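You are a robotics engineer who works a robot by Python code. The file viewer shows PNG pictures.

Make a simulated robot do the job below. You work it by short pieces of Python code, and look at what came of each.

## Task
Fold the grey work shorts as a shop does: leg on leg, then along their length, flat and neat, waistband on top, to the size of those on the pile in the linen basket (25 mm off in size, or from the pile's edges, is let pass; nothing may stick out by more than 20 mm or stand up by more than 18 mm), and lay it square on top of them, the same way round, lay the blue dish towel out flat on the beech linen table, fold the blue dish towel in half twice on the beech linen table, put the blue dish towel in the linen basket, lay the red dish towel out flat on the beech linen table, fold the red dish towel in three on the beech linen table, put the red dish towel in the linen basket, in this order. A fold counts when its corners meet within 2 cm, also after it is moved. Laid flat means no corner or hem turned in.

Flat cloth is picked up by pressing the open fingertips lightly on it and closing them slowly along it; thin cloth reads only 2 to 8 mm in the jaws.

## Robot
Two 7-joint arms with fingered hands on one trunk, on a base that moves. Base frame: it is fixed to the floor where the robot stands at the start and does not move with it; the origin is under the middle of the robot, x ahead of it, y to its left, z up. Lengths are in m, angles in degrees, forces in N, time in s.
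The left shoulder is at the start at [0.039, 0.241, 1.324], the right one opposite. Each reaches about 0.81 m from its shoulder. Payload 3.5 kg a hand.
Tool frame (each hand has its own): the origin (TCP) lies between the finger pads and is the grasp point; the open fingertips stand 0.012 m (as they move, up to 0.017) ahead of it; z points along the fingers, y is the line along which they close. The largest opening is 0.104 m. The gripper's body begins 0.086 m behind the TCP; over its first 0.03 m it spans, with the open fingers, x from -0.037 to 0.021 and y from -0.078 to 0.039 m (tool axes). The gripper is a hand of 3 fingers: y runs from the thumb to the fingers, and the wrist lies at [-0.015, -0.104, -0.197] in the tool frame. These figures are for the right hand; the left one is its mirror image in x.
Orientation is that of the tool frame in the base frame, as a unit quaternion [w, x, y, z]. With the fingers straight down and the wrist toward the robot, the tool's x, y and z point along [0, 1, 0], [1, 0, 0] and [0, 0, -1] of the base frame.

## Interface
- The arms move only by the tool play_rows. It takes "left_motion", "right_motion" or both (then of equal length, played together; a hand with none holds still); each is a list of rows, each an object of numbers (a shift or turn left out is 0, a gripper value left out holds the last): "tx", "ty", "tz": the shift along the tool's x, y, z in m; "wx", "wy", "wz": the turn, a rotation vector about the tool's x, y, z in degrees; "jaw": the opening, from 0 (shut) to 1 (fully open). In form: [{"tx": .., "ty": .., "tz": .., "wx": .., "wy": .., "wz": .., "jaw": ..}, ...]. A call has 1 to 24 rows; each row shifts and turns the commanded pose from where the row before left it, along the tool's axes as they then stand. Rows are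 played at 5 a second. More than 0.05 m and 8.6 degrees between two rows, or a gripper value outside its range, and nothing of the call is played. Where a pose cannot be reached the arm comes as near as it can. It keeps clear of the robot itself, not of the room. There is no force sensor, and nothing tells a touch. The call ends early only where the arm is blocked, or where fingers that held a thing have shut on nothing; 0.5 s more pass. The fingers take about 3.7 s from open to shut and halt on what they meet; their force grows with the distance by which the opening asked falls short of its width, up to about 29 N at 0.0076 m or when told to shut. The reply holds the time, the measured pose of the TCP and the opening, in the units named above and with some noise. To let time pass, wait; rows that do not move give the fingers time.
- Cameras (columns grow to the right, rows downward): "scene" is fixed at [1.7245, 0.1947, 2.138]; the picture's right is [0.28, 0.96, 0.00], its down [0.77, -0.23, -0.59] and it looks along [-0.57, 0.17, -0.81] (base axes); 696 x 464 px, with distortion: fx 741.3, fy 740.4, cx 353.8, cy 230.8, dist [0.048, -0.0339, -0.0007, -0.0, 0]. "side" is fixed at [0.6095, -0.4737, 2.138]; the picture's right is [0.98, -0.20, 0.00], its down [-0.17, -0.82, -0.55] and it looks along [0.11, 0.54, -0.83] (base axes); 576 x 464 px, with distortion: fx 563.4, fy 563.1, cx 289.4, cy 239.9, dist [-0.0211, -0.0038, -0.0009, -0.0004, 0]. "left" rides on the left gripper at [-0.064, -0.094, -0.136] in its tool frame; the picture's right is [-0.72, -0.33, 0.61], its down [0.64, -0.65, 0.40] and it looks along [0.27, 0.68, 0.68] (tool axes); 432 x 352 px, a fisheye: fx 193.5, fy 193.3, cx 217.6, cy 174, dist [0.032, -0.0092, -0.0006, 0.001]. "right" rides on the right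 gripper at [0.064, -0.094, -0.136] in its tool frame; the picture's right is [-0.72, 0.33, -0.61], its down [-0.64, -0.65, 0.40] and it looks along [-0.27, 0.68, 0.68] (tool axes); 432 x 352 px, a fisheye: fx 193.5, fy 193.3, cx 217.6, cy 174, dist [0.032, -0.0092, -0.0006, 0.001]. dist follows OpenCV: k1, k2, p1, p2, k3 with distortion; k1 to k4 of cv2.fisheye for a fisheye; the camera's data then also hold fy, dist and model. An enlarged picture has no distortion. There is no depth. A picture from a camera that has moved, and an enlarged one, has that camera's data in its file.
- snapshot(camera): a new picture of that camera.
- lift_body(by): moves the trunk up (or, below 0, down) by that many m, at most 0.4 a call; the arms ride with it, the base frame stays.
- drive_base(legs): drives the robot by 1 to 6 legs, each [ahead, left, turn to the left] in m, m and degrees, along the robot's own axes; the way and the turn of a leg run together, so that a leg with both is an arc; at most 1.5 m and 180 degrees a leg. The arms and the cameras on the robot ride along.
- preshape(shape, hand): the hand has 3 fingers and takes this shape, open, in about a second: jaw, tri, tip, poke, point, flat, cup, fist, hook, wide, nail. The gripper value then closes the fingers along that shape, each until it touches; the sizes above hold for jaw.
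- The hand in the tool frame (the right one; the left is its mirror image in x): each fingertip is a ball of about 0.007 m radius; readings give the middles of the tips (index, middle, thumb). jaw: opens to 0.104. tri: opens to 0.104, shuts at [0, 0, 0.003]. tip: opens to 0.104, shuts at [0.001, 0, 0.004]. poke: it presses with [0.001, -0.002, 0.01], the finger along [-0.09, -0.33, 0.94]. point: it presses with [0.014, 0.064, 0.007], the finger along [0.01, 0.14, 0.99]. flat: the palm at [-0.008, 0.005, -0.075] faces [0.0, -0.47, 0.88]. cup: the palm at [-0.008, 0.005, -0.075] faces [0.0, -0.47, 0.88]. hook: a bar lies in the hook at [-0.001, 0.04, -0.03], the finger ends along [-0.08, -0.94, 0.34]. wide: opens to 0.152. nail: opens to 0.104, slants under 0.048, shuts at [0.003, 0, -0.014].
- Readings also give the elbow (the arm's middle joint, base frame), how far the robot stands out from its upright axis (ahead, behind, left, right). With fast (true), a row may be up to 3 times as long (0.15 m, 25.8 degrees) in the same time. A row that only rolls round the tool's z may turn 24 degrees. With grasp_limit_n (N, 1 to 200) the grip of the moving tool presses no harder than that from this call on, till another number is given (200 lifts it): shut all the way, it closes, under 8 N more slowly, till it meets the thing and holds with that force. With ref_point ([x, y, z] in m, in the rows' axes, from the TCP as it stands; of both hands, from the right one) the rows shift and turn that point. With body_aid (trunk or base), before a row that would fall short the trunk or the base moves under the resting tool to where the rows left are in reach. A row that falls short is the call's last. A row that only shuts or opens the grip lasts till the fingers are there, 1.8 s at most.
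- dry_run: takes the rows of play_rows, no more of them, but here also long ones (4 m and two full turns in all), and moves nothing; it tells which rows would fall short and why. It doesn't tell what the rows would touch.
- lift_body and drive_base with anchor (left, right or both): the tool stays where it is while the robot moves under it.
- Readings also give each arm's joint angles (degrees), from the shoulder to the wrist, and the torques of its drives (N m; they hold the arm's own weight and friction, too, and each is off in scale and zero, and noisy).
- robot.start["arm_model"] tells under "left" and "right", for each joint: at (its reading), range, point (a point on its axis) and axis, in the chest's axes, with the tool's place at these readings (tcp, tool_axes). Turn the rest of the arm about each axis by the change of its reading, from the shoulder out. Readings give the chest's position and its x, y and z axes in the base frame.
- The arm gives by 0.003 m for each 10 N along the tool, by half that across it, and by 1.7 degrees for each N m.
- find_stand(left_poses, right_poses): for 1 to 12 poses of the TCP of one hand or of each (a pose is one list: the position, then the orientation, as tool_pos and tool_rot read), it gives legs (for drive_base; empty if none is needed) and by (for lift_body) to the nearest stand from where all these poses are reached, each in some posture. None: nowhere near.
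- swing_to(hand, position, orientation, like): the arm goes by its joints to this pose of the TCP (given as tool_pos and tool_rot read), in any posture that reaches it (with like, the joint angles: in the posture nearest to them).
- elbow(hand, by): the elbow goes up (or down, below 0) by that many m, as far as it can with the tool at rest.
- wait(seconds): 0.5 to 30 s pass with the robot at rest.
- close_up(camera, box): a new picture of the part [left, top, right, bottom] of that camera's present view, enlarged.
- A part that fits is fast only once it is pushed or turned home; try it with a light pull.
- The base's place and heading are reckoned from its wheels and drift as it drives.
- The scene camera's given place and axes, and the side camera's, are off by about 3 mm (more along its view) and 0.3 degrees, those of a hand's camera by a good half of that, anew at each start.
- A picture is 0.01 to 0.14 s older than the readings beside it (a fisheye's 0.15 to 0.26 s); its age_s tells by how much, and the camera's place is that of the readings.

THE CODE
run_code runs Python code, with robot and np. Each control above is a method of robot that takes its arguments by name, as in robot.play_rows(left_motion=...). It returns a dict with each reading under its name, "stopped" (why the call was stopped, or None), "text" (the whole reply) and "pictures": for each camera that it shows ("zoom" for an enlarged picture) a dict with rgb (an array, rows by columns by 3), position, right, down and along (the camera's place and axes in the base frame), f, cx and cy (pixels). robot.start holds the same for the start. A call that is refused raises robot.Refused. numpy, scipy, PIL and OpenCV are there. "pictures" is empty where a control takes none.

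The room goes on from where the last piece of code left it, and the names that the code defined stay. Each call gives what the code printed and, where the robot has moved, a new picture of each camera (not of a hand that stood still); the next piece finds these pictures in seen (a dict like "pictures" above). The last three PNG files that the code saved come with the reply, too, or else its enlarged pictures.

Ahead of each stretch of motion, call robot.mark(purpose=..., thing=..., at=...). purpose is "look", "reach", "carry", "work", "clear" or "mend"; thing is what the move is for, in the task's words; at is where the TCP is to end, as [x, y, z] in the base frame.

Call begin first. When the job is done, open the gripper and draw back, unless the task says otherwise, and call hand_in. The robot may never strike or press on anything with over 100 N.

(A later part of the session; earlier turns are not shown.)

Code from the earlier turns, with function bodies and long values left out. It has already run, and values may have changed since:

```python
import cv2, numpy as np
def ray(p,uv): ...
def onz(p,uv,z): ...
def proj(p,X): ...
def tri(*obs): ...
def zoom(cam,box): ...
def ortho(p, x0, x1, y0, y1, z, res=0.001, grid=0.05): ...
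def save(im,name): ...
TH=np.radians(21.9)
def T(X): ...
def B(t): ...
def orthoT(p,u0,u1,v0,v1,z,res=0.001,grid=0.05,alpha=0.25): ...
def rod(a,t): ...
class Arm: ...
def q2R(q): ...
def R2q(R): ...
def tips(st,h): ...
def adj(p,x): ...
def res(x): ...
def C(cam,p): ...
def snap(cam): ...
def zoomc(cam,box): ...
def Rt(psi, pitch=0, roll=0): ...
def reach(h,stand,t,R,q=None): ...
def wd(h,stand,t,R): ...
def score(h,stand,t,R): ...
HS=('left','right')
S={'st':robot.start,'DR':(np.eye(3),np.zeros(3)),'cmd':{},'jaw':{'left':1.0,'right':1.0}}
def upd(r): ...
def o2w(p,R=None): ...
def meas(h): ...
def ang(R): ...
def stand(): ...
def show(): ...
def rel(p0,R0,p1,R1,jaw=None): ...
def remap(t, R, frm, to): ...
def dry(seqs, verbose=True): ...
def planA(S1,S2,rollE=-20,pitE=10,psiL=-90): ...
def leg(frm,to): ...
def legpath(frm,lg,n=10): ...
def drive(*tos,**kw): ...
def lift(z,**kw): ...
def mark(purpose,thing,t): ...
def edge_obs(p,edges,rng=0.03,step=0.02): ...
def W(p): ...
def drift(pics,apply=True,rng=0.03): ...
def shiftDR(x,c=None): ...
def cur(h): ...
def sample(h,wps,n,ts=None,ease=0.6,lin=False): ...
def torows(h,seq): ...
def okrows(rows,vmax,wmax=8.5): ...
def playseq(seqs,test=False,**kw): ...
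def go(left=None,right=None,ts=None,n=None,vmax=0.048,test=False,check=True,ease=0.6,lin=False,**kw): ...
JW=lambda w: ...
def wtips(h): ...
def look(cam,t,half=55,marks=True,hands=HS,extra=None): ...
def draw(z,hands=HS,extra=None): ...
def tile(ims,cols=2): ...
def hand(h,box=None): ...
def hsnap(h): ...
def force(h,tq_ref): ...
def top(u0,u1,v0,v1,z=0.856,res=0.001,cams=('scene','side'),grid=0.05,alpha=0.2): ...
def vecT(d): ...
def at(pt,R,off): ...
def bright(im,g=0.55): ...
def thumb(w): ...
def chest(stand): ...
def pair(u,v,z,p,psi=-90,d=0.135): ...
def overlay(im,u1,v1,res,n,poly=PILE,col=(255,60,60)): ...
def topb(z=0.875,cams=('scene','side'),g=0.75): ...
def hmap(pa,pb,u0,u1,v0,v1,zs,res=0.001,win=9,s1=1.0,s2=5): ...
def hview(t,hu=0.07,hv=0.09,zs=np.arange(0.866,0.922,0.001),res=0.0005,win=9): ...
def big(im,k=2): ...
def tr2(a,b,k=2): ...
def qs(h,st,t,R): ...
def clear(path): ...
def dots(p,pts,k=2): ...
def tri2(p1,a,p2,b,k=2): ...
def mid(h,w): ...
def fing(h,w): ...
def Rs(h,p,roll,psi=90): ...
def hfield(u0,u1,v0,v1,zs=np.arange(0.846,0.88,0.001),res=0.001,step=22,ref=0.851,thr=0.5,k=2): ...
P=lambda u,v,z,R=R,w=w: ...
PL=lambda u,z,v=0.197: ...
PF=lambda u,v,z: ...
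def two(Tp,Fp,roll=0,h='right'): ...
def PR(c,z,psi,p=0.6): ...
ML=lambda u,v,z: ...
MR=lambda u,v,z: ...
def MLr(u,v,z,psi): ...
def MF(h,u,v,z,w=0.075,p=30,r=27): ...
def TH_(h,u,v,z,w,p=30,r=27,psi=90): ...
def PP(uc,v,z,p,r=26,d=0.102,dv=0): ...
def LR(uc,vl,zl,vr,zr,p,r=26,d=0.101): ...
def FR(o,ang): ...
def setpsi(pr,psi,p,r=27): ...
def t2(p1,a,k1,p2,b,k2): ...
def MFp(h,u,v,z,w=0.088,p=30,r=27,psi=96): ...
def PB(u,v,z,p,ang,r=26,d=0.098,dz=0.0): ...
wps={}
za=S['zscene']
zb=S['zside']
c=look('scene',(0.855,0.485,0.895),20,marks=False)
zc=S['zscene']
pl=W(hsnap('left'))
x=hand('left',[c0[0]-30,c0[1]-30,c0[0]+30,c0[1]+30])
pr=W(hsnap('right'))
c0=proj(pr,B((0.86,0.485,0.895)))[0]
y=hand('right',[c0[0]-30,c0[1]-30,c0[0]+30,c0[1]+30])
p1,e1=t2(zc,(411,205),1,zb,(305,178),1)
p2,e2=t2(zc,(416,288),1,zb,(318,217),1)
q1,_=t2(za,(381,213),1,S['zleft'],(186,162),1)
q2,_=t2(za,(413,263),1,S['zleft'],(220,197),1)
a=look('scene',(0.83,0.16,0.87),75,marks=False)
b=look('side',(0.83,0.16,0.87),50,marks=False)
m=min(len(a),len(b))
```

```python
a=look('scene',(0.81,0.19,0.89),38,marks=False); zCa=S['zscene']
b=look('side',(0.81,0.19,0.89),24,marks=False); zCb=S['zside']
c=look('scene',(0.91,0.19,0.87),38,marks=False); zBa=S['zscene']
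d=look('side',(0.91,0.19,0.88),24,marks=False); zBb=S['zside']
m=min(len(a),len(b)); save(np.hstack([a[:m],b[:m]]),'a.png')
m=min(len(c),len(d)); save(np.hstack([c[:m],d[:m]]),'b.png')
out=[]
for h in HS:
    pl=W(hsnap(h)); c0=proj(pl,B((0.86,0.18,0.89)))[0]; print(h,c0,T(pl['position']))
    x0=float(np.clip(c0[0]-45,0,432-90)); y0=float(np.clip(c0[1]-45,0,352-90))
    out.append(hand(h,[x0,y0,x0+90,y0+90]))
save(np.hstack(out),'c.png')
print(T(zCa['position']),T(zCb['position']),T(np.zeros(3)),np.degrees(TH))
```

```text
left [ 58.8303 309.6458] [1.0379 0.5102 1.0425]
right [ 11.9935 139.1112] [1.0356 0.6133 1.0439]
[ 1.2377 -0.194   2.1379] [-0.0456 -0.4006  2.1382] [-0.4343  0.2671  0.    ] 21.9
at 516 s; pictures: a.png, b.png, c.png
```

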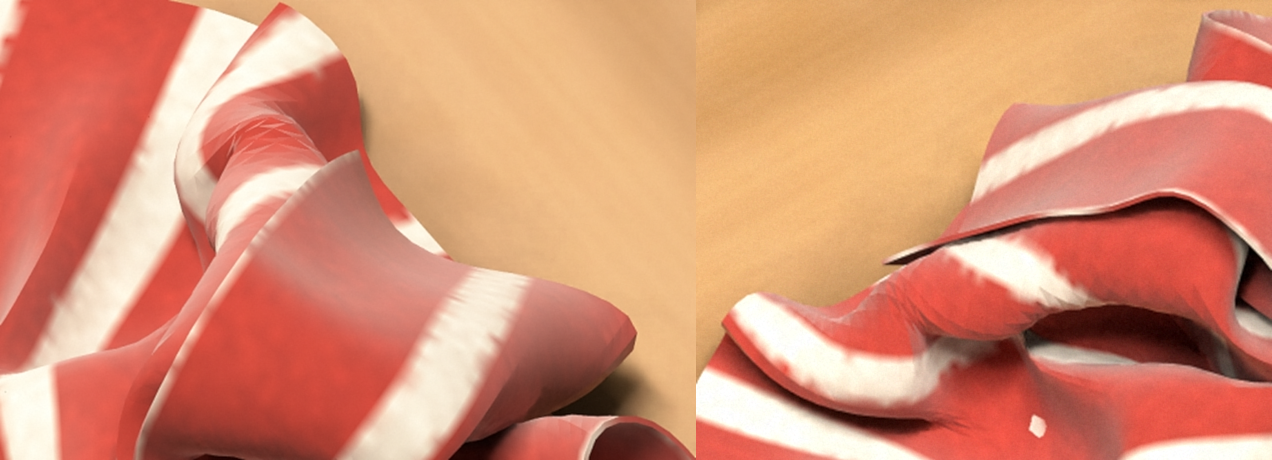

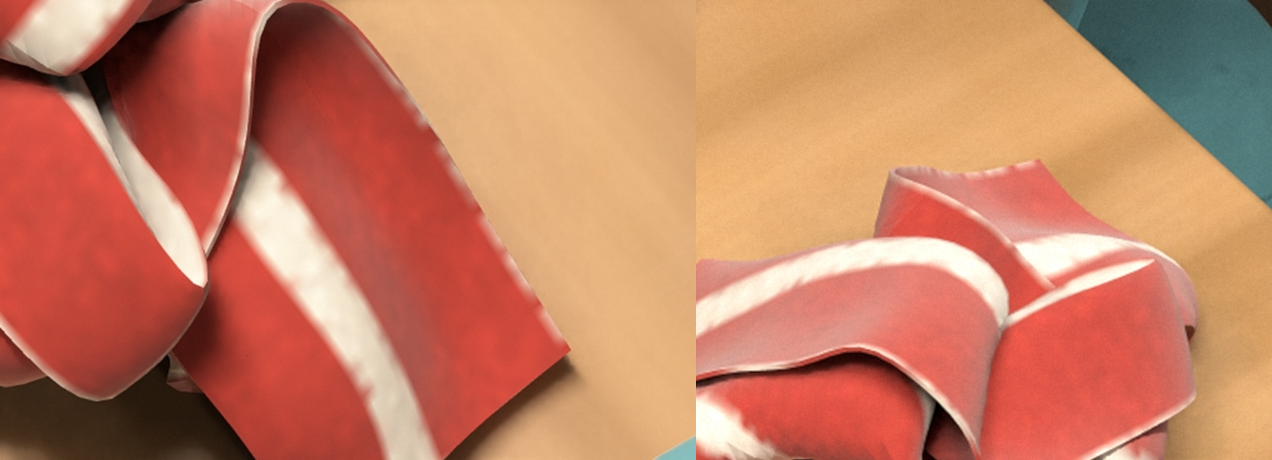

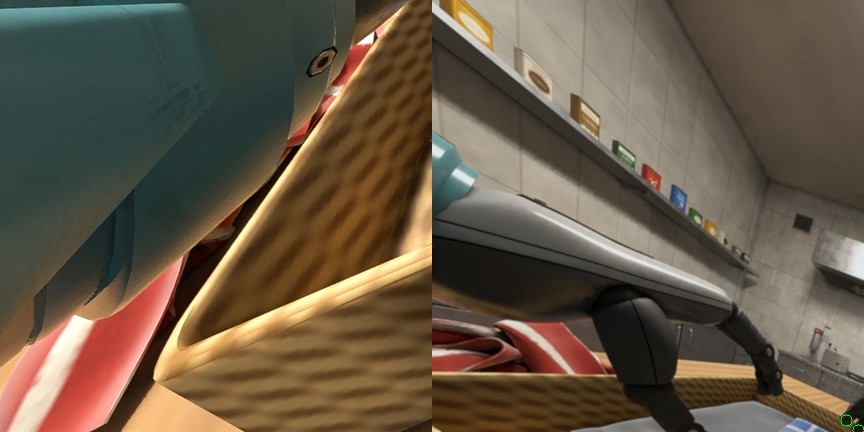

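```python
print('C',t2(zCa,(358,151),1,zCb,(188,264),1))
print('Cfold',t2(zCa,(632,325),1,zCb,(318,104),1))
print('stripe a',t2(zCa,(472,266),1,zCb,(277,200),1),'stripe b',t2(zCa,(532,278),1,zCb,(287,160),1))
print('B',t2(zBa,(569,349),1,zBb,(341,160),1))
print('arch',t2(zBa,(290,2),1,zBb,(197,170),1))
def match(pa,pts,pb,poly):
    poly=np.array(poly,float); d=np.r_[0,np.cumsum(np.linalg.norm(np.diff(poly,axis=0),axis=1))]; s=np.linspace(0,d[-1],300)
    Q=np.stack([np.interp(s,d,poly[:,0]),np.interp(s,d,poly[:,1])],1)
    for a_ in pts:
        res=[t2(pa,a_,1,pb,q,1) for q in Q]; e=np.array([r_[1][0] for r_ in res]); i=e.argmin()
        print('  ',a_,Q[i].round(),res[i][0],round(e[i],4))
print('hem from C'); match(zCa,[(320,175),(270,228),(220,292),(180,362),(150,420),(138,452)],zCb,[(188,264),(230,246),(290,230),(350,214),(400,209),(440,198),(478,190),(505,203),(545,240),(576,275)])
print('short from C'); match(zCa,[(375,195),(400,230),(440,255)],zCb,[(188,264),(215,248),(250,230),(272,205),(290,150),(318,104)])
print('hem from B'); match(zBa,[(530,290),(480,210),(430,125),(380,55),(340,12)],zBb,[(341,160),(305,170),(270,175),(235,171),(200,167)])
print('short from B'); match(zBa,[(520,388),(480,425),(445,458)],zBb,[(341,160),(365,188),(400,220),(440,238),(475,252),(495,285)])
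```

```text
C (array([0.7926, 0.2052, 0.8763]), [0.0007, 0.0007])
Cfold (array([0.8537, 0.2265, 0.8715]), [0.0001, 0.0001])
stripe a (array([0.8248, 0.2089, 0.8733]), [0.0, 0.0]) stripe b (array([0.8344, 0.2165, 0.8739]), [0.0, 0.0])
B (array([0.9515, 0.2107, 0.8604]), [0.0002, 0.0002])
arch (array([0.8794, 0.1996, 0.9134]), [0.0018, 0.0018])
hem from C
   (320, 175) [271. 235.] [0.7995 0.1897 0.8984] 0.0
   (270, 228) [398. 209.] [0.8112 0.1673 0.924 ] 0.0
   (220, 292) [507. 205.] [0.8212 0.147  0.9401] 0.0001
   (180, 362) [555. 251.] [0.8255 0.1339 0.9342] 0.0001
   (150, 420) [576. 275.] [0.8287 0.1262 0.9288] 0.0024
   (138, 452) [576. 275.] [0.8305 0.1242 0.926 ] 0.0054
short from C
   (375, 195) [247. 232.] [0.8048 0.2    0.8847] 0.0001
   (400, 230) [249. 230.] [0.8108 0.2026 0.8769] 0.0011
   (440, 255) [248. 231.] [0.8169 0.2079 0.8673] 0.0005
hem from B
   (530, 290) [303. 170.] [0.9388 0.2117 0.8636] 0.0
   (480, 210) [263. 174.] [0.923  0.2119 0.8725] 0.0
   (430, 125) [227. 170.] [0.9073 0.2118 0.8847] 0.0
   (380, 55) [203. 167.] [0.8939 0.2096 0.8968] 0.0
   (340, 12) [200. 167.] [0.8856 0.2054 0.9072] 0.0005
short from B
   (520, 388) [372. 194.] [0.9511 0.1987 0.8593] 0.0
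   (480, 425) [405. 222.] [0.9517 0.1878 0.8593] 0.0
   (445, 458) [442. 239.] [0.9532 0.1774 0.8627] 0.0
at 516 s; pictures: none, as the robot has not moved
```

```python
mark('reach','red dish towel',(0.96,0.19,0.99))
RL=Rs('left',25,40,180); RR=Rs('right',26,27,180)
go(left=[((0.875,0.47,1.02),None,None),((0.885,0.33,1.06),RL,JW(0.07))],right=[((0.885,0.635,1.02),RR,JW(0.09))],n=6)
print(clear([(1.385,0.09,-180.0)]))
r=drive((1.385,0.09,-180.0)); print(r['stopped']); show()
x=drift([hsnap('left'),hsnap('right')],apply=False)
save(np.hstack([hand('right',[80,150,280,350]),look('side',(0.93,0.19,0.93),50)[:432]]),'a.png')
```

```text
dry: 6 rows ok
[([-0.07, 0.45, 0.21], np.float64(0.319), np.float64(0.54), np.float64(1.31))]
None
t 520.7 stand [   1.379     0.0846 -180.714     1.2657]
  left [ 0.9525 -0.1216  1.0596] [179.6  24.9 -40.2] w 0.071 elbow [ 1.2835 -0.4552  1.238 ] q [54.5, 86.3, -77.9, 135.5, -19.3, -19.2, 130.6]
  right [0.9547 0.1835 1.0204] [179.7  26.   27. ] w 0.0901 elbow [1.2069 0.5523 1.109 ] q [41.7, 53.3, -68.1, 139.7, -6.3, -60.8, 93.8]
drift [ 0.0011 -0.001 ] -0.31373810400854985 n 105 inl [(0.0, 0), (0.9955, 26), (-0.003, 75), (0.6935, 0)]
at 521 s; pictures: scene, right, left, side, a.png
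```

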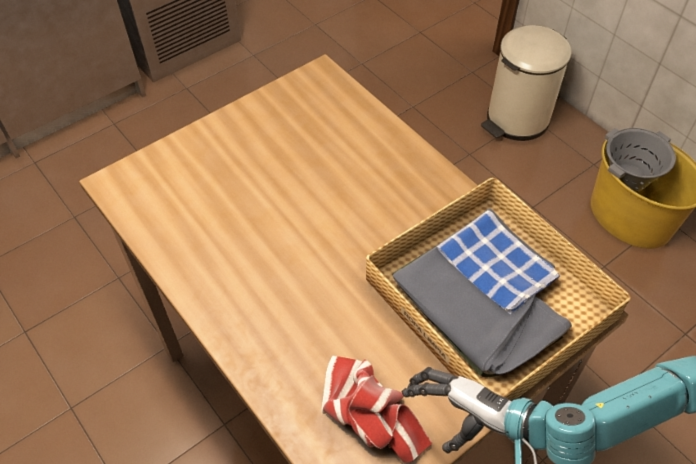

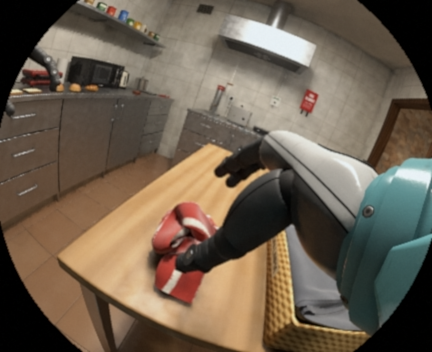

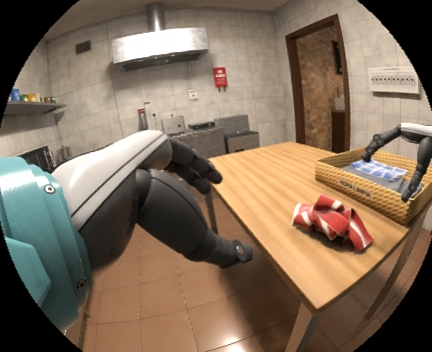

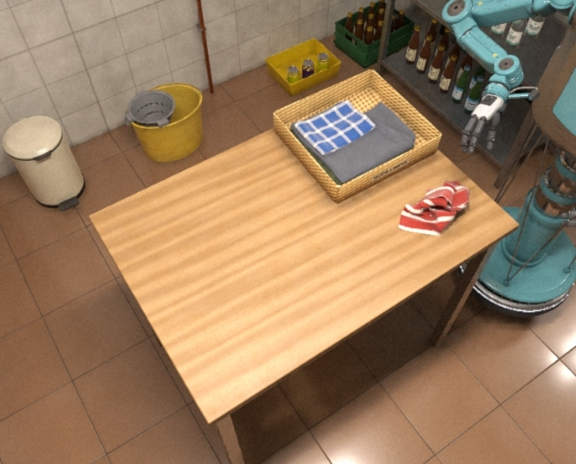

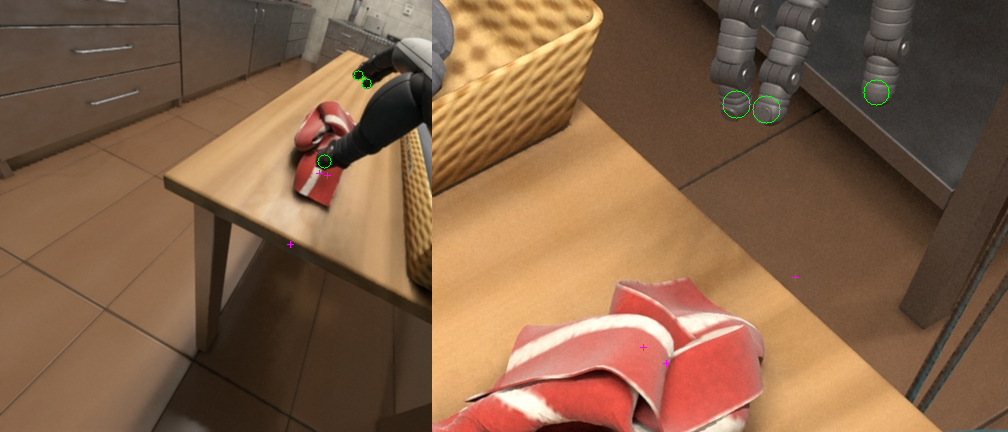

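```python
shiftDR(x)
def handat(h,t,half=35,marks=True):
    p=W(hsnap(h)); c0=proj(p,B(t))[0]
    x0=float(np.clip(c0[0]-half,0,432-2*half)); y0=float(np.clip(c0[1]-half,0,352-2*half))
    z=W(zoom(h,[x0,y0,x0+2*half,y0+2*half])); S['z'+h]=z
    return draw(z,HS if marks else ())
a=handat('right',(0.93,0.18,0.86),36); b=handat('left',(0.88,0.16,0.87),45)
save(np.hstack([cv2.resize(a,None,fx=2,fy=2,interpolation=cv2.INTER_CUBIC),cv2.resize(b,None,fx=2,fy=2,interpolation=cv2.INTER_CUBIC)]),'a.png')
print(T(S['zright']['position']),T(S['zleft']['position']))
```

```text
[1.1068 0.1877 1.1153] [ 1.0984 -0.1613  1.1512]
at 521 s; pictures: a.png
```

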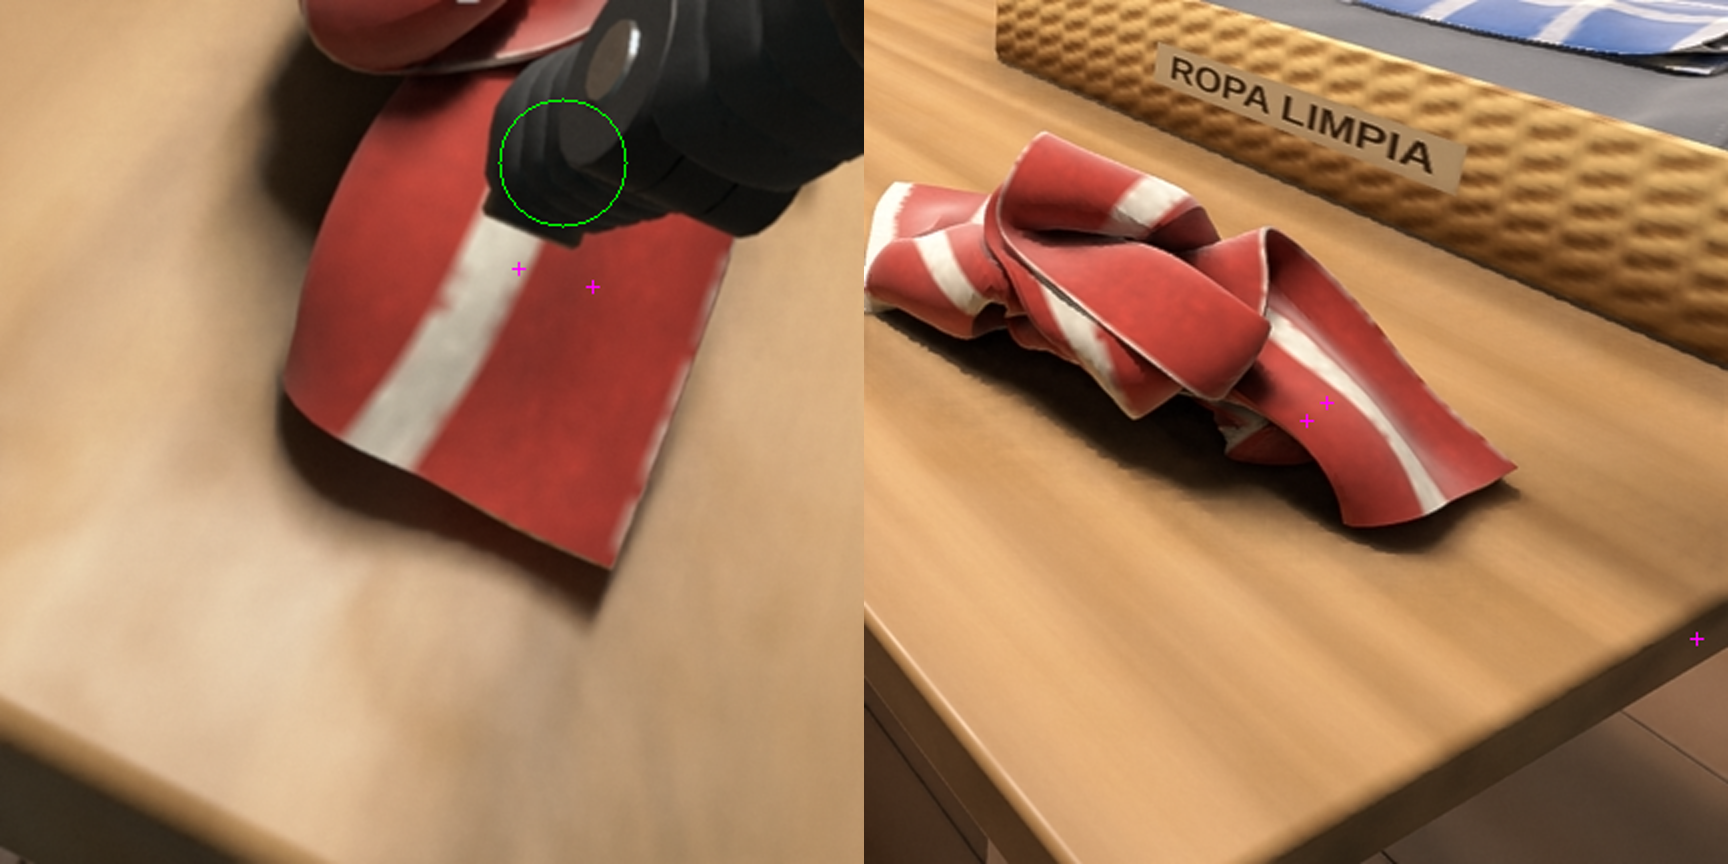

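```python
UE=0.9955
w1=MFp('right',0.925,0.192,0.93,w=0.10,p=26,r=27,psi=180)
w2=MFp('right',0.921,0.192,0.885,w=0.10,p=26,r=27,psi=180)
for w_ in (w2,MFp('right',0.921,0.192,0.858,w=0.10,p=26,r=27,psi=180)): print(w_[0], w_[0]+vecT(w_[1]@np.array(thumb(0.10))))
mark('reach','red dish towel',w2[0])
go(right=[w1,w2],n=6,ease=0.8)
show()
a=handat('right',(0.94,0.18,0.86),55); b=handat('left',(0.93,0.18,0.87),35)
save(np.hstack([cv2.resize(a,None,fx=2,fy=2,interpolation=cv2.INTER_CUBIC),cv2.resize(b,None,fx=2,fy=2,interpolation=cv2.INTER_CUBIC)]),'a.png')
```

```text
[0.976  0.184  0.8677] [1.026  0.1827 0.8403]
[0.976  0.184  0.8407] [1.026  0.1827 0.8133]
dry: 6 rows ok
t 522.4 stand [   1.3801    0.0832 -181.0278    1.2662]
  left [ 0.9524 -0.1201  1.0597] [179.3  24.9 -40. ] w 0.071 elbow [ 1.2817 -0.4557  1.238 ] q [54.5, 86.2, -77.9, 135.5, -19.5, -19.2, 130.7]
  right [0.9763 0.1838 0.867 ] [179.9  25.8  27. ] w 0.0987 elbow [1.2618 0.5271 1.053 ] q [22.8, 47.1, -71.4, 117.4, -38.2, -43.6, 109.6]
at 522 s; pictures: scene, right, side, a.png
```

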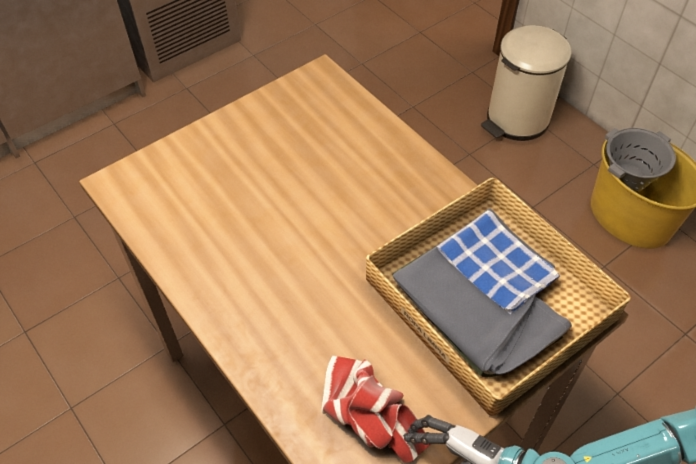

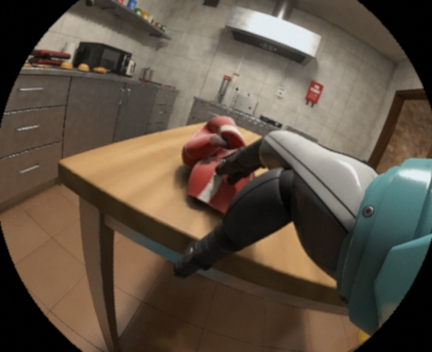

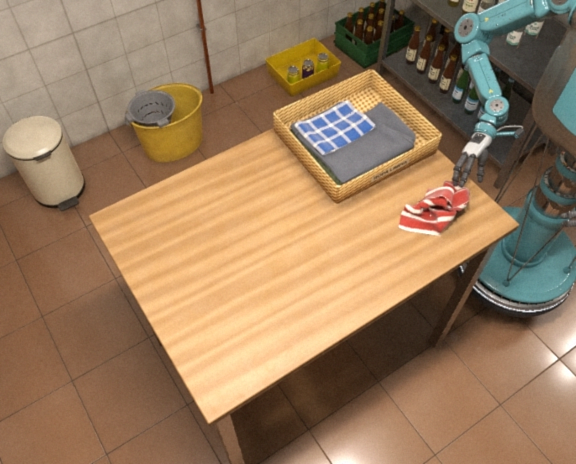

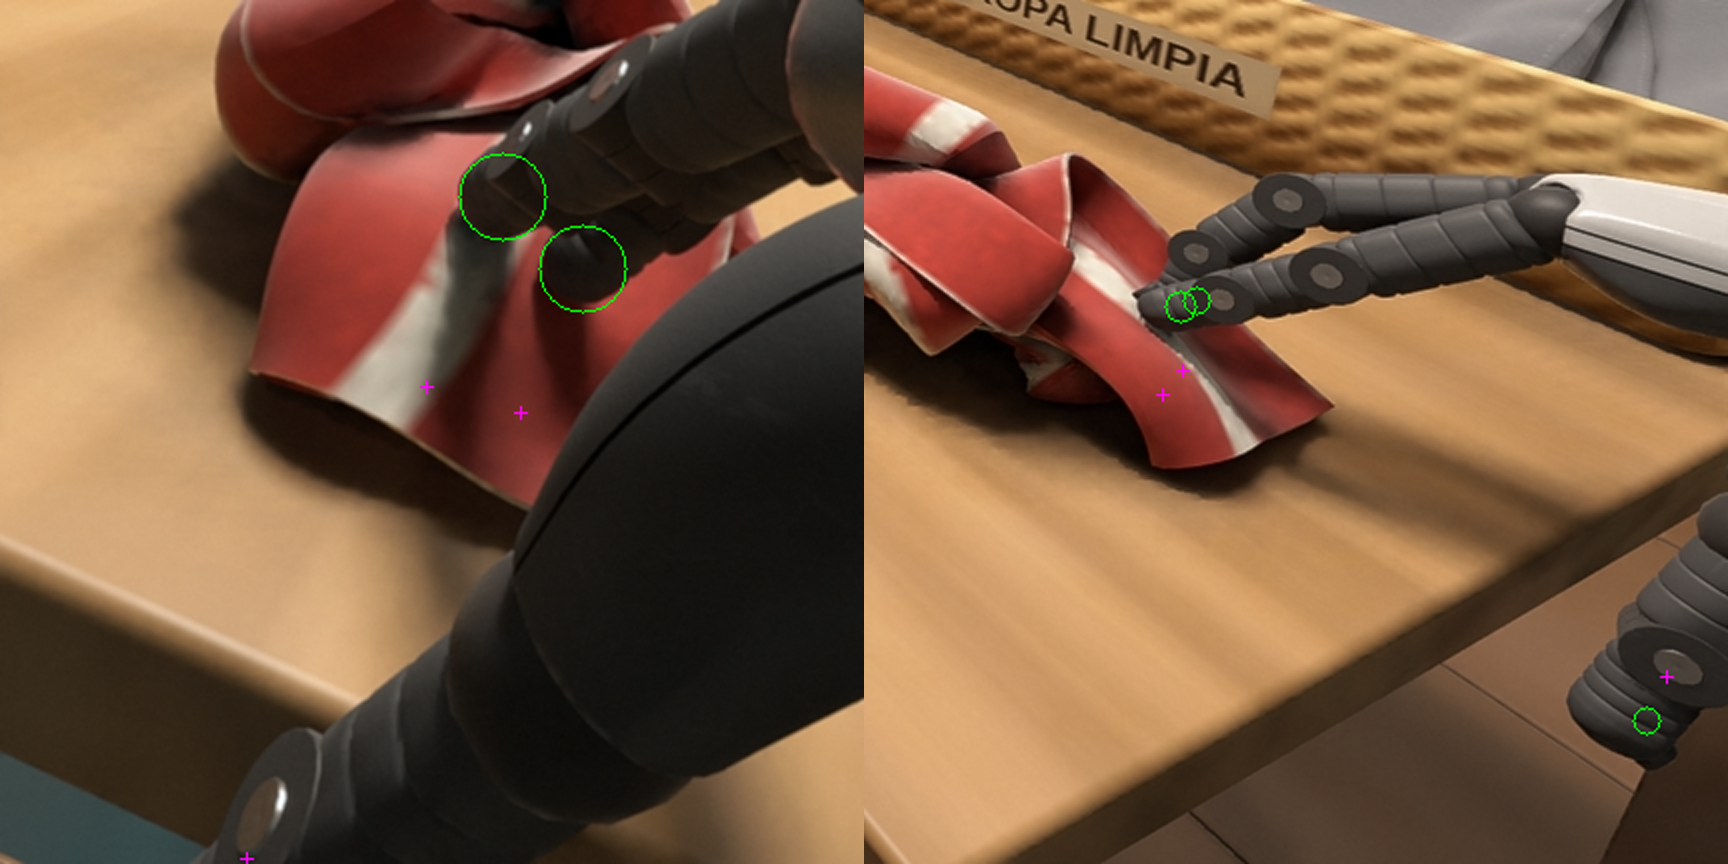

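```python
mark('work','red dish towel',(1.03,0.184,0.84))
ws=[MFp('right',0.923,0.193,0.868,w=0.10,p=26,r=27,psi=180),MFp('right',0.923,0.193,0.858,w=0.10,p=26,r=27,psi=180),MFp('right',0.923,0.193,0.858,w=0.10,p=26,r=27,psi=180),
    MFp('right',0.955,0.193,0.8578,w=0.09,p=28,r=27,psi=180),MFp('right',0.987,0.193,0.8575,w=0.08,p=30,r=27,psi=180),MFp('right',0.987,0.193,0.8575,w=0.08,p=30,r=27,psi=180)]
go(right=ws,ts=[1,3,4,8,12,13],n=13,ease=0,lin=True)
show()
a=handat('right',(0.99,0.18,0.86),70); b=handat('left',(0.96,0.18,0.87),40)
save(np.hstack([cv2.resize(a,None,fx=2,fy=2,interpolation=cv2.INTER_CUBIC),cv2.resize(b,None,fx=2,fy=2,interpolation=cv2.INTER_CUBIC)]),'a.png')
save(look('side',(0.95,0.19,0.87),40),'b.png')
```

```text
dry: 13 rows ok
t 525.4 stand [   1.3801    0.0832 -181.0278    1.2662]
  left [ 0.9524 -0.1201  1.0597] [179.3  24.9 -40. ] w 0.071 elbow [ 1.2817 -0.4557  1.238 ] q [54.5, 86.2, -77.9, 135.5, -19.5, -19.2, 130.7]
  right [1.032  0.1854 0.8417] [180.   29.9  26.7] w 0.0846 elbow [1.3072 0.5263 1.042 ] q [10.8, 47.1, -71.2, 116.5, -59.7, -45.0, 119.4]
at 525 s; pictures: scene, right, side, a.png, b.png
```

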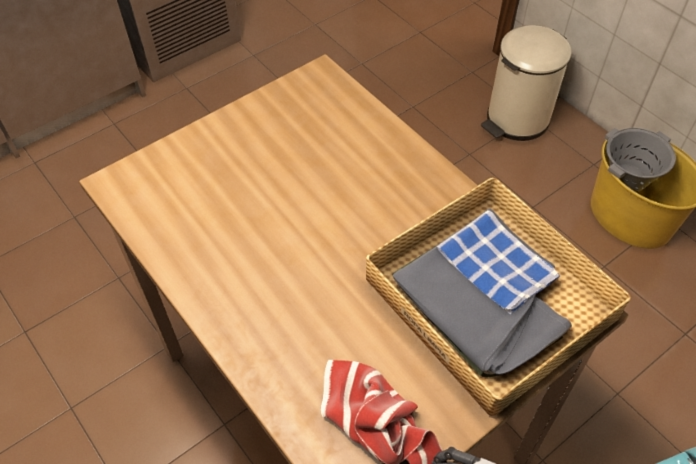

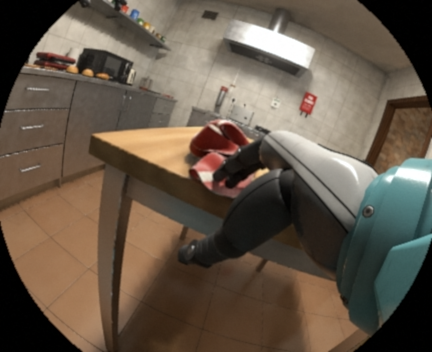

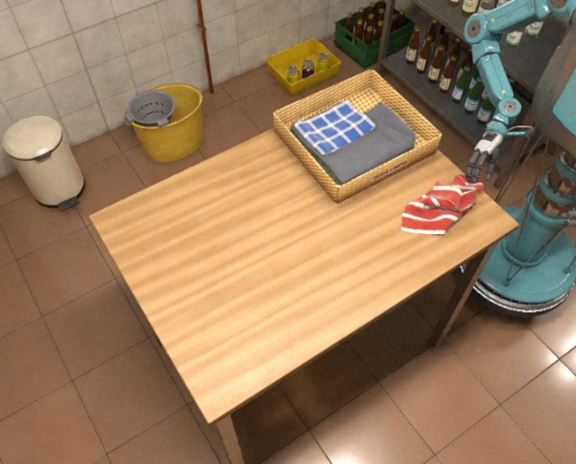

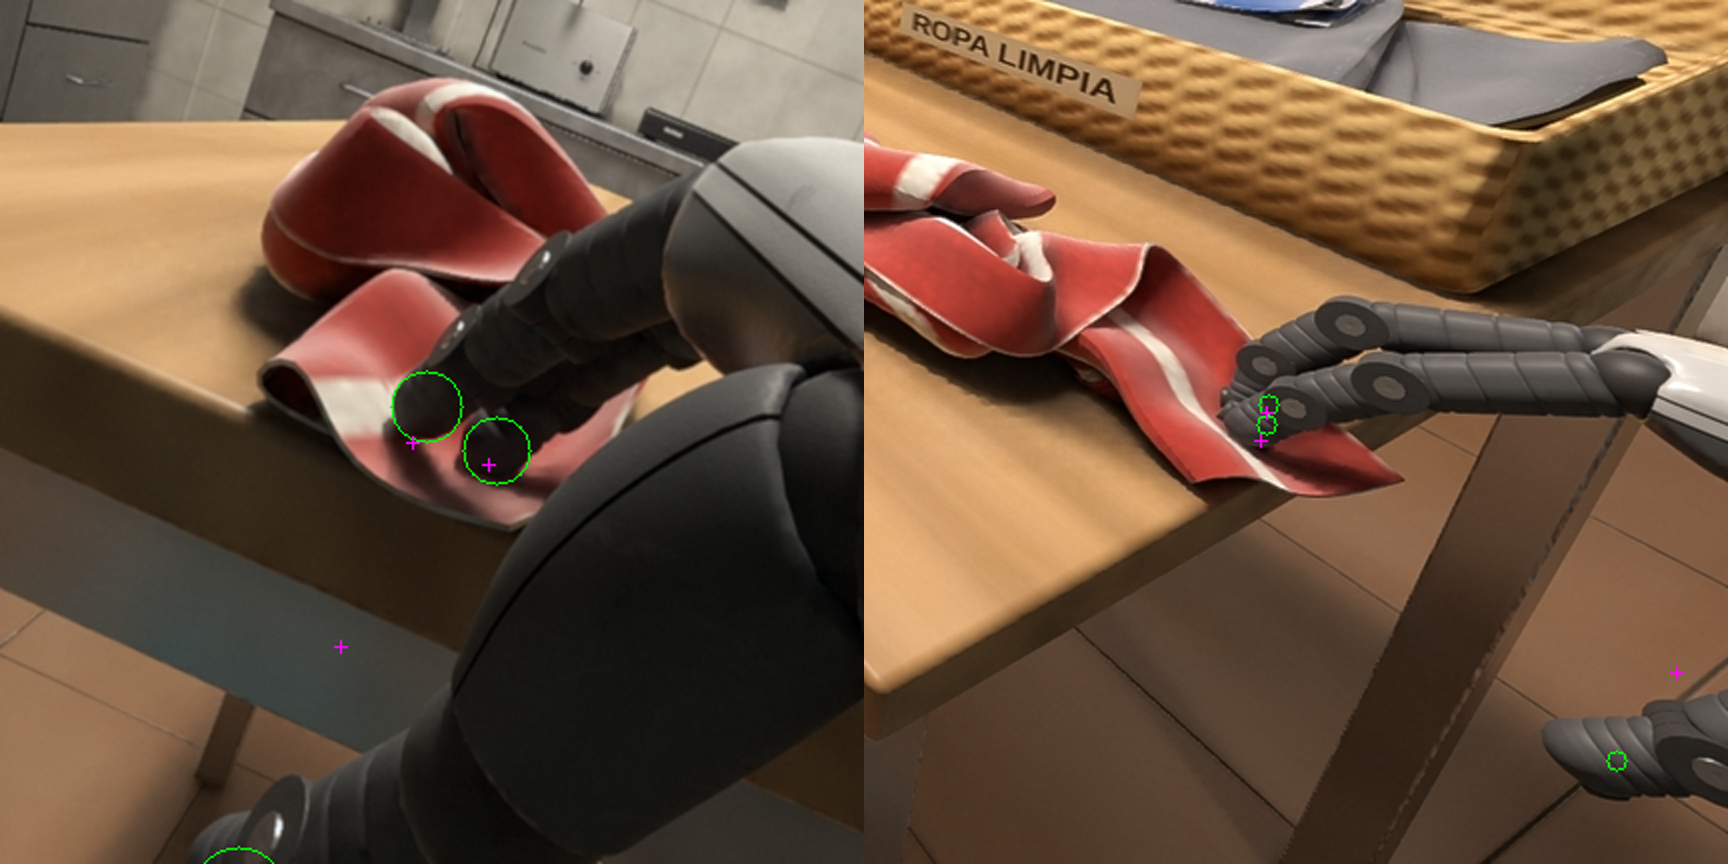

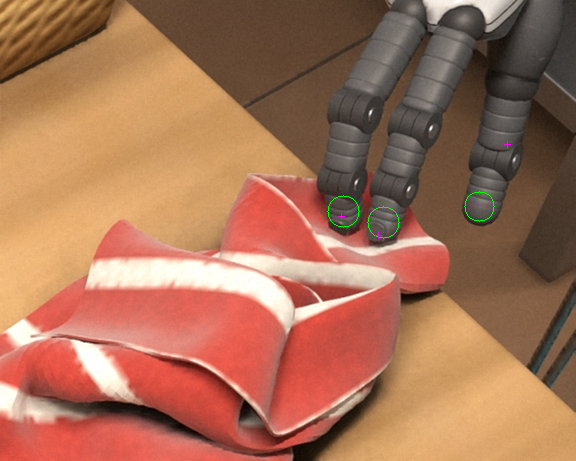

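```python
show()
a=handat('right',(1.0,0.19,0.86),45); b=handat('left',(0.99,0.19,0.86),22)
c=look('side',(0.95,0.19,0.87),40)
save(np.hstack([cv2.resize(a,None,fx=2,fy=2,interpolation=cv2.INTER_CUBIC),cv2.resize(b,None,fx=2,fy=2,interpolation=cv2.INTER_CUBIC)]),'a.png')
save(c,'b.png')
print(T(wtips('right')))
```

```text
t 525.4 stand [   1.3801    0.0832 -181.0278    1.2662]
  left [ 0.9524 -0.1201  1.0597] [179.3  24.9 -40. ] w 0.071 elbow [ 1.2817 -0.4557  1.238 ] q [54.5, 86.2, -77.9, 135.5, -19.5, -19.2, 130.7]
  right [1.032  0.1854 0.8417] [180.   29.9  26.7] w 0.0846 elbow [1.3072 0.5263 1.042 ] q [10.8, 47.1, -71.2, 116.5, -59.7, -45.0, 119.4]
[[0.9907 0.1776 0.8638]
 [0.9848 0.1931 0.8595]
 [1.07   0.1835 0.8159]]
at 525 s; pictures: a.png, b.png
```

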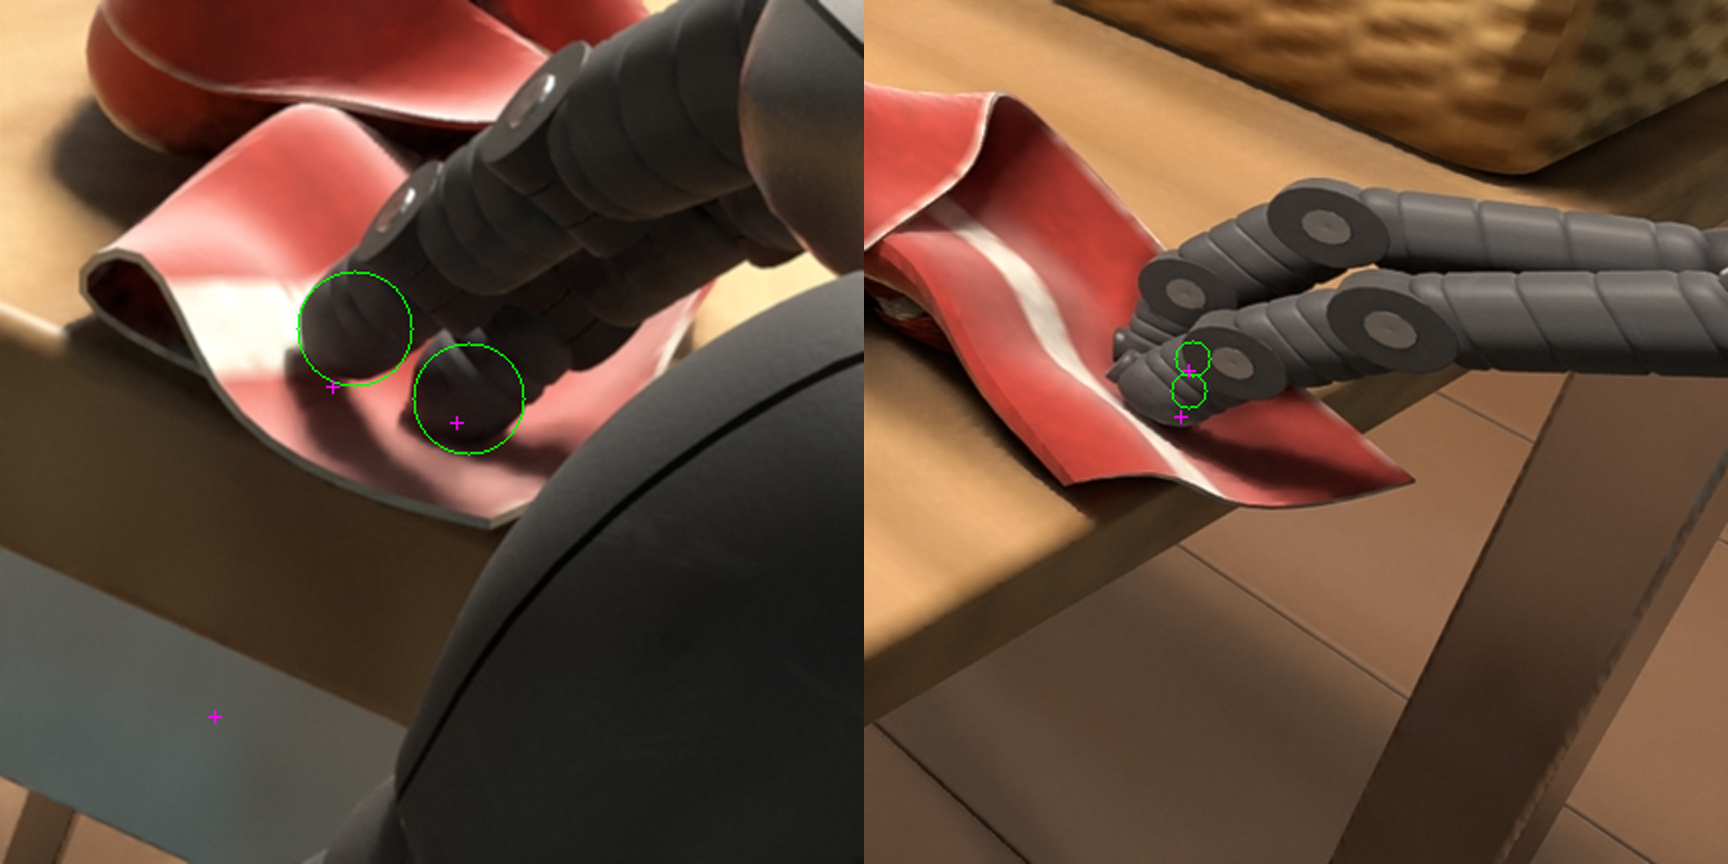

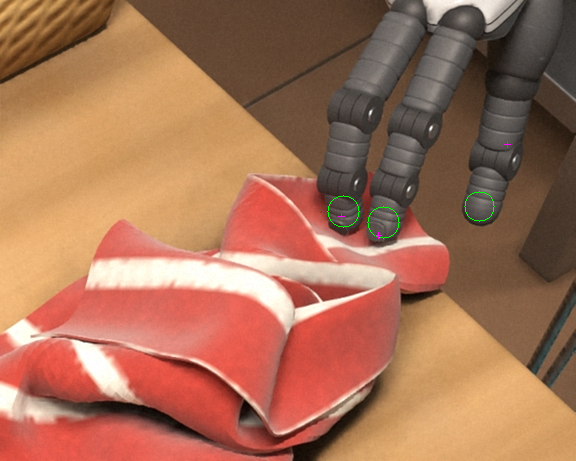

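```python
print('B',t2(S['zright'],(491,524),2,S['zleft'],(549,482),2))
print('stripe end',t2(S['zright'],(213,380),2,S['zleft'],(358,497),2))
print('fold',t2(S['zright'],(82,275),2,S['zleft'],(202,485),2))
print(S['st'].get('text','')[:0], [ (j['range']) for j in robot.start['arm_model']['right']['joints']] if 'joints' in robot.start['arm_model']['right'] else robot.start['arm_model']['right'].keys())
```

```text
B (array([1.0156, 0.199 , 0.8566]), [0.0015, 0.0015])
stripe end (array([1.0033, 0.1651, 0.8549]), [0.0009, 0.0009])
fold (array([0.9894, 0.1434, 0.8546]), [0.0017, 0.0017])
 dict_keys(['at', 'range', 'point', 'axis', 'slides', 'tcp', 'tool_axes'])
at 525 s; pictures: none, as the robot has not moved
```

```python
print(robot.start['arm_model']['right']['range'],robot.start['arm_model']['left']['range'])
vv=0.186
ws=[MFp('right',0.991,0.194,0.8575,w=0.08,p=30,r=27,psi=180),MFp('right',0.991,0.194,0.8575,w=0.08,p=30,r=27,psi=180)]
for s_,z_,w_,p_,ps in [(-0.032,0.824,0.076,37,177),(-0.016,0.825,0.066,40,174),(-0.014,0.850,0.05,40,172),(-0.011,0.862,0.036,39,171),(-0.003,0.868,0.018,38,170)]:
    ws.append(TH_('right',UE-s_,vv,z_,w_,p_,27,ps))
Rf=Rs('right',38,27,170); ws.append((np.array([UE-0.009,vv+0.002,0.876]),Rf,0.0)); ws.append((np.array([UE-0.009,vv+0.002,0.876]),Rf,0.0))
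ts=[2,3,7,9,12,14,17,20,22]
print(go(right=ws,ts=ts,n=22,ease=0,lin=True,test=True))
```

```text
[[-66.0, 170.0], [-23.0, 147.0], [-147.0, 147.0], [2.0, 144.0], [-164.0, 164.0], [-115.0, 115.0], [-172.0, 172.0]] [[-66.0, 170.0], [-23.0, 147.0], [-147.0, 147.0], [2.0, 144.0], [-164.0, 164.0], [-115.0, 115.0], [-172.0, 172.0]]
dry: 22 rows ok
True
at 525 s; pictures: scene, side
```

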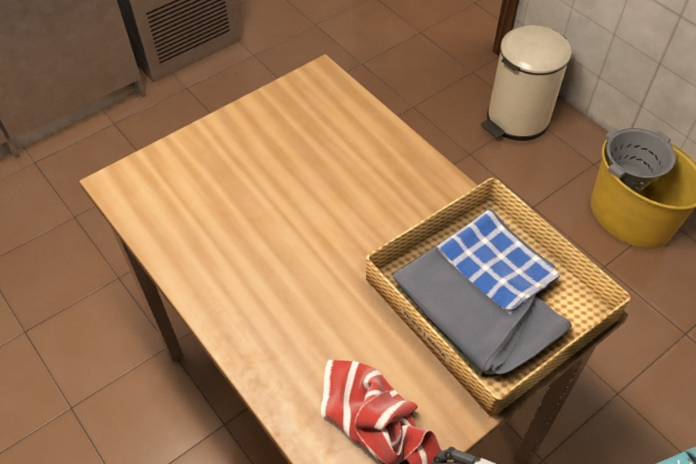

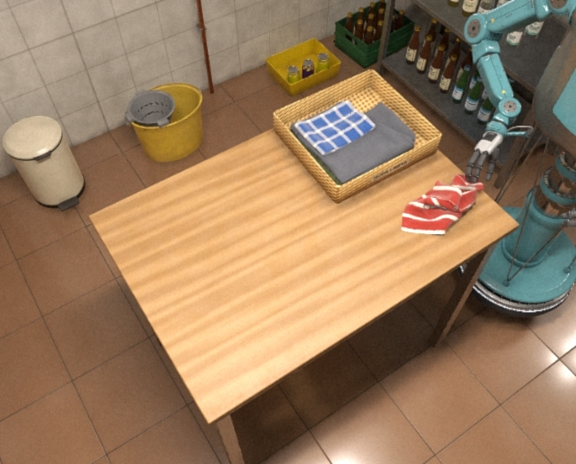

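```python
mark('reach','red dish towel',(UE-0.009,0.188,0.876))
ws=[MFp('right',0.991,0.194,0.8575,w=0.08,p=30,r=27,psi=180),MFp('right',0.991,0.194,0.8575,w=0.08,p=30,r=27,psi=180),MFp('right',0.990,0.194,0.867,w=0.072,p=33,r=27,psi=179)]
for s_,z_,w_,p_,ps in [(-0.034,0.831,0.055,38,176),(-0.016,0.832,0.048,40,173),(-0.014,0.850,0.04,40,172),(-0.011,0.861,0.03,39,171),(-0.004,0.867,0.018,38,170)]:
    ws.append(TH_('right',UE-s_,vv,z_,w_,p_,27,ps))
ws+= [(np.array([UE-0.007,vv+0.002,0.875]),Rf,0.0)]*2
go(right=ws,ts=[1,2,4,8,10,13,15,18,21,23],n=23,ease=0,lin=True,grasp_limit_n=15)
show()
a=handat('right',(0.99,0.19,0.875),45); b=handat('left',(0.99,0.19,0.87),22)
save(np.hstack([cv2.resize(a,None,fx=2,fy=2,interpolation=cv2.INTER_CUBIC),cv2.resize(b,None,fx=2,fy=2,interpolation=cv2.INTER_CUBIC)]),'a.png')
```

```text
dry: 23 rows ok
t 530.5 stand [   1.3801    0.0832 -181.0278    1.2662]
  left [ 0.9524 -0.1201  1.0597] [179.3  24.9 -40. ] w 0.071 elbow [ 1.2817 -0.4557  1.238 ] q [54.5, 86.2, -77.9, 135.5, -19.5, -19.2, 130.7]
  right [0.9886 0.1878 0.8748] [169.9  37.8  27.1] w 0.0 elbow [1.3043 0.5002 1.021 ] q [10.5, 40.6, -67.3, 115.4, -63.6, -54.4, 116.5]
at 531 s; pictures: scene, right, side, a.png
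```

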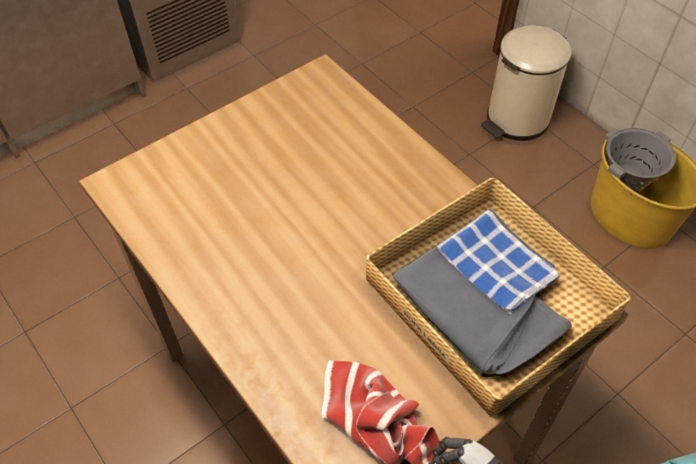

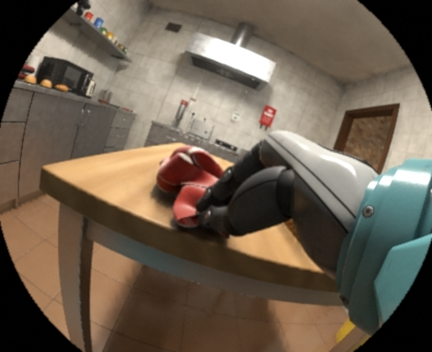

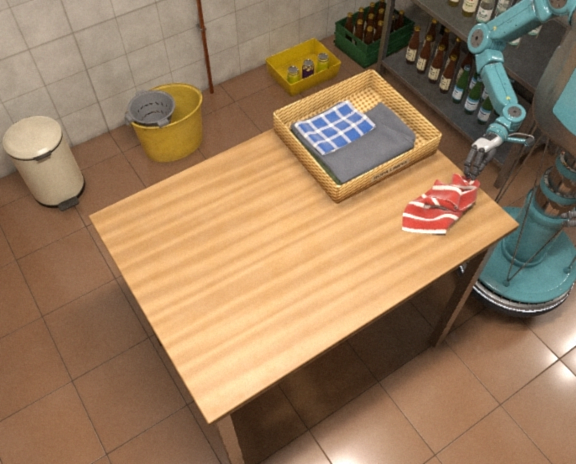

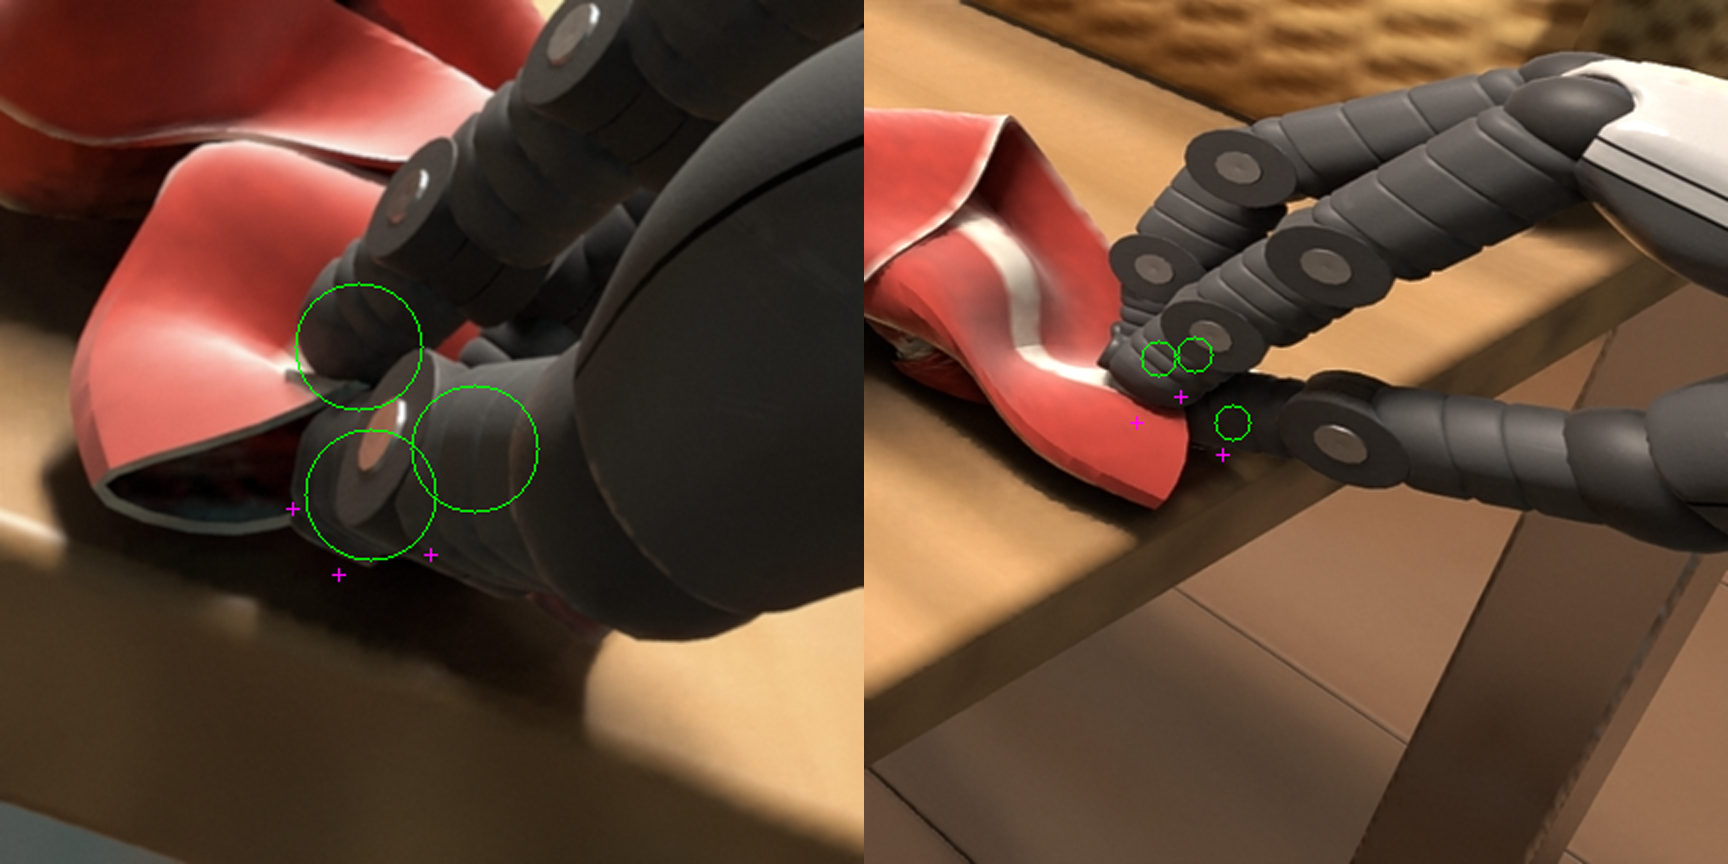

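```python
mark('work','red dish towel',(0.93,0.16,1.0))
go(right=[((0.975,0.185,0.915),Rs('right',36,25,172),0.0),((0.93,0.16,1.0),Rs('right',33,20,178),0.0)],n=9,ease=0.9)
show()
a=handat('right',(0.93,0.16,1.0),45); b=handat('left',(0.92,0.16,0.96),50)
save(np.hstack([cv2.resize(a,None,fx=2,fy=2,interpolation=cv2.INTER_CUBIC),cv2.resize(b,None,fx=2,fy=2,interpolation=cv2.INTER_CUBIC)]),'a.png')
save(look('side',(0.9,0.16,0.95),55),'b.png')
```

```text
dry: 9 rows ok
t 533.2 stand [   1.3801    0.0832 -181.0278    1.2659]
  left [ 0.9524 -0.1202  1.0597] [179.3  24.9 -40. ] w 0.071 elbow [ 1.2817 -0.4557  1.238 ] q [54.5, 86.3, -77.9, 135.5, -19.4, -19.2, 130.6]
  right [0.9301 0.1596 1.0002] [178.   33.1  20. ] w 0.0 elbow [1.2108 0.4952 1.048 ] q [32.6, 38.9, -64.0, 131.8, -20.7, -66.7, 83.4]
at 533 s; pictures: scene, right, side, a.png, b.png
```

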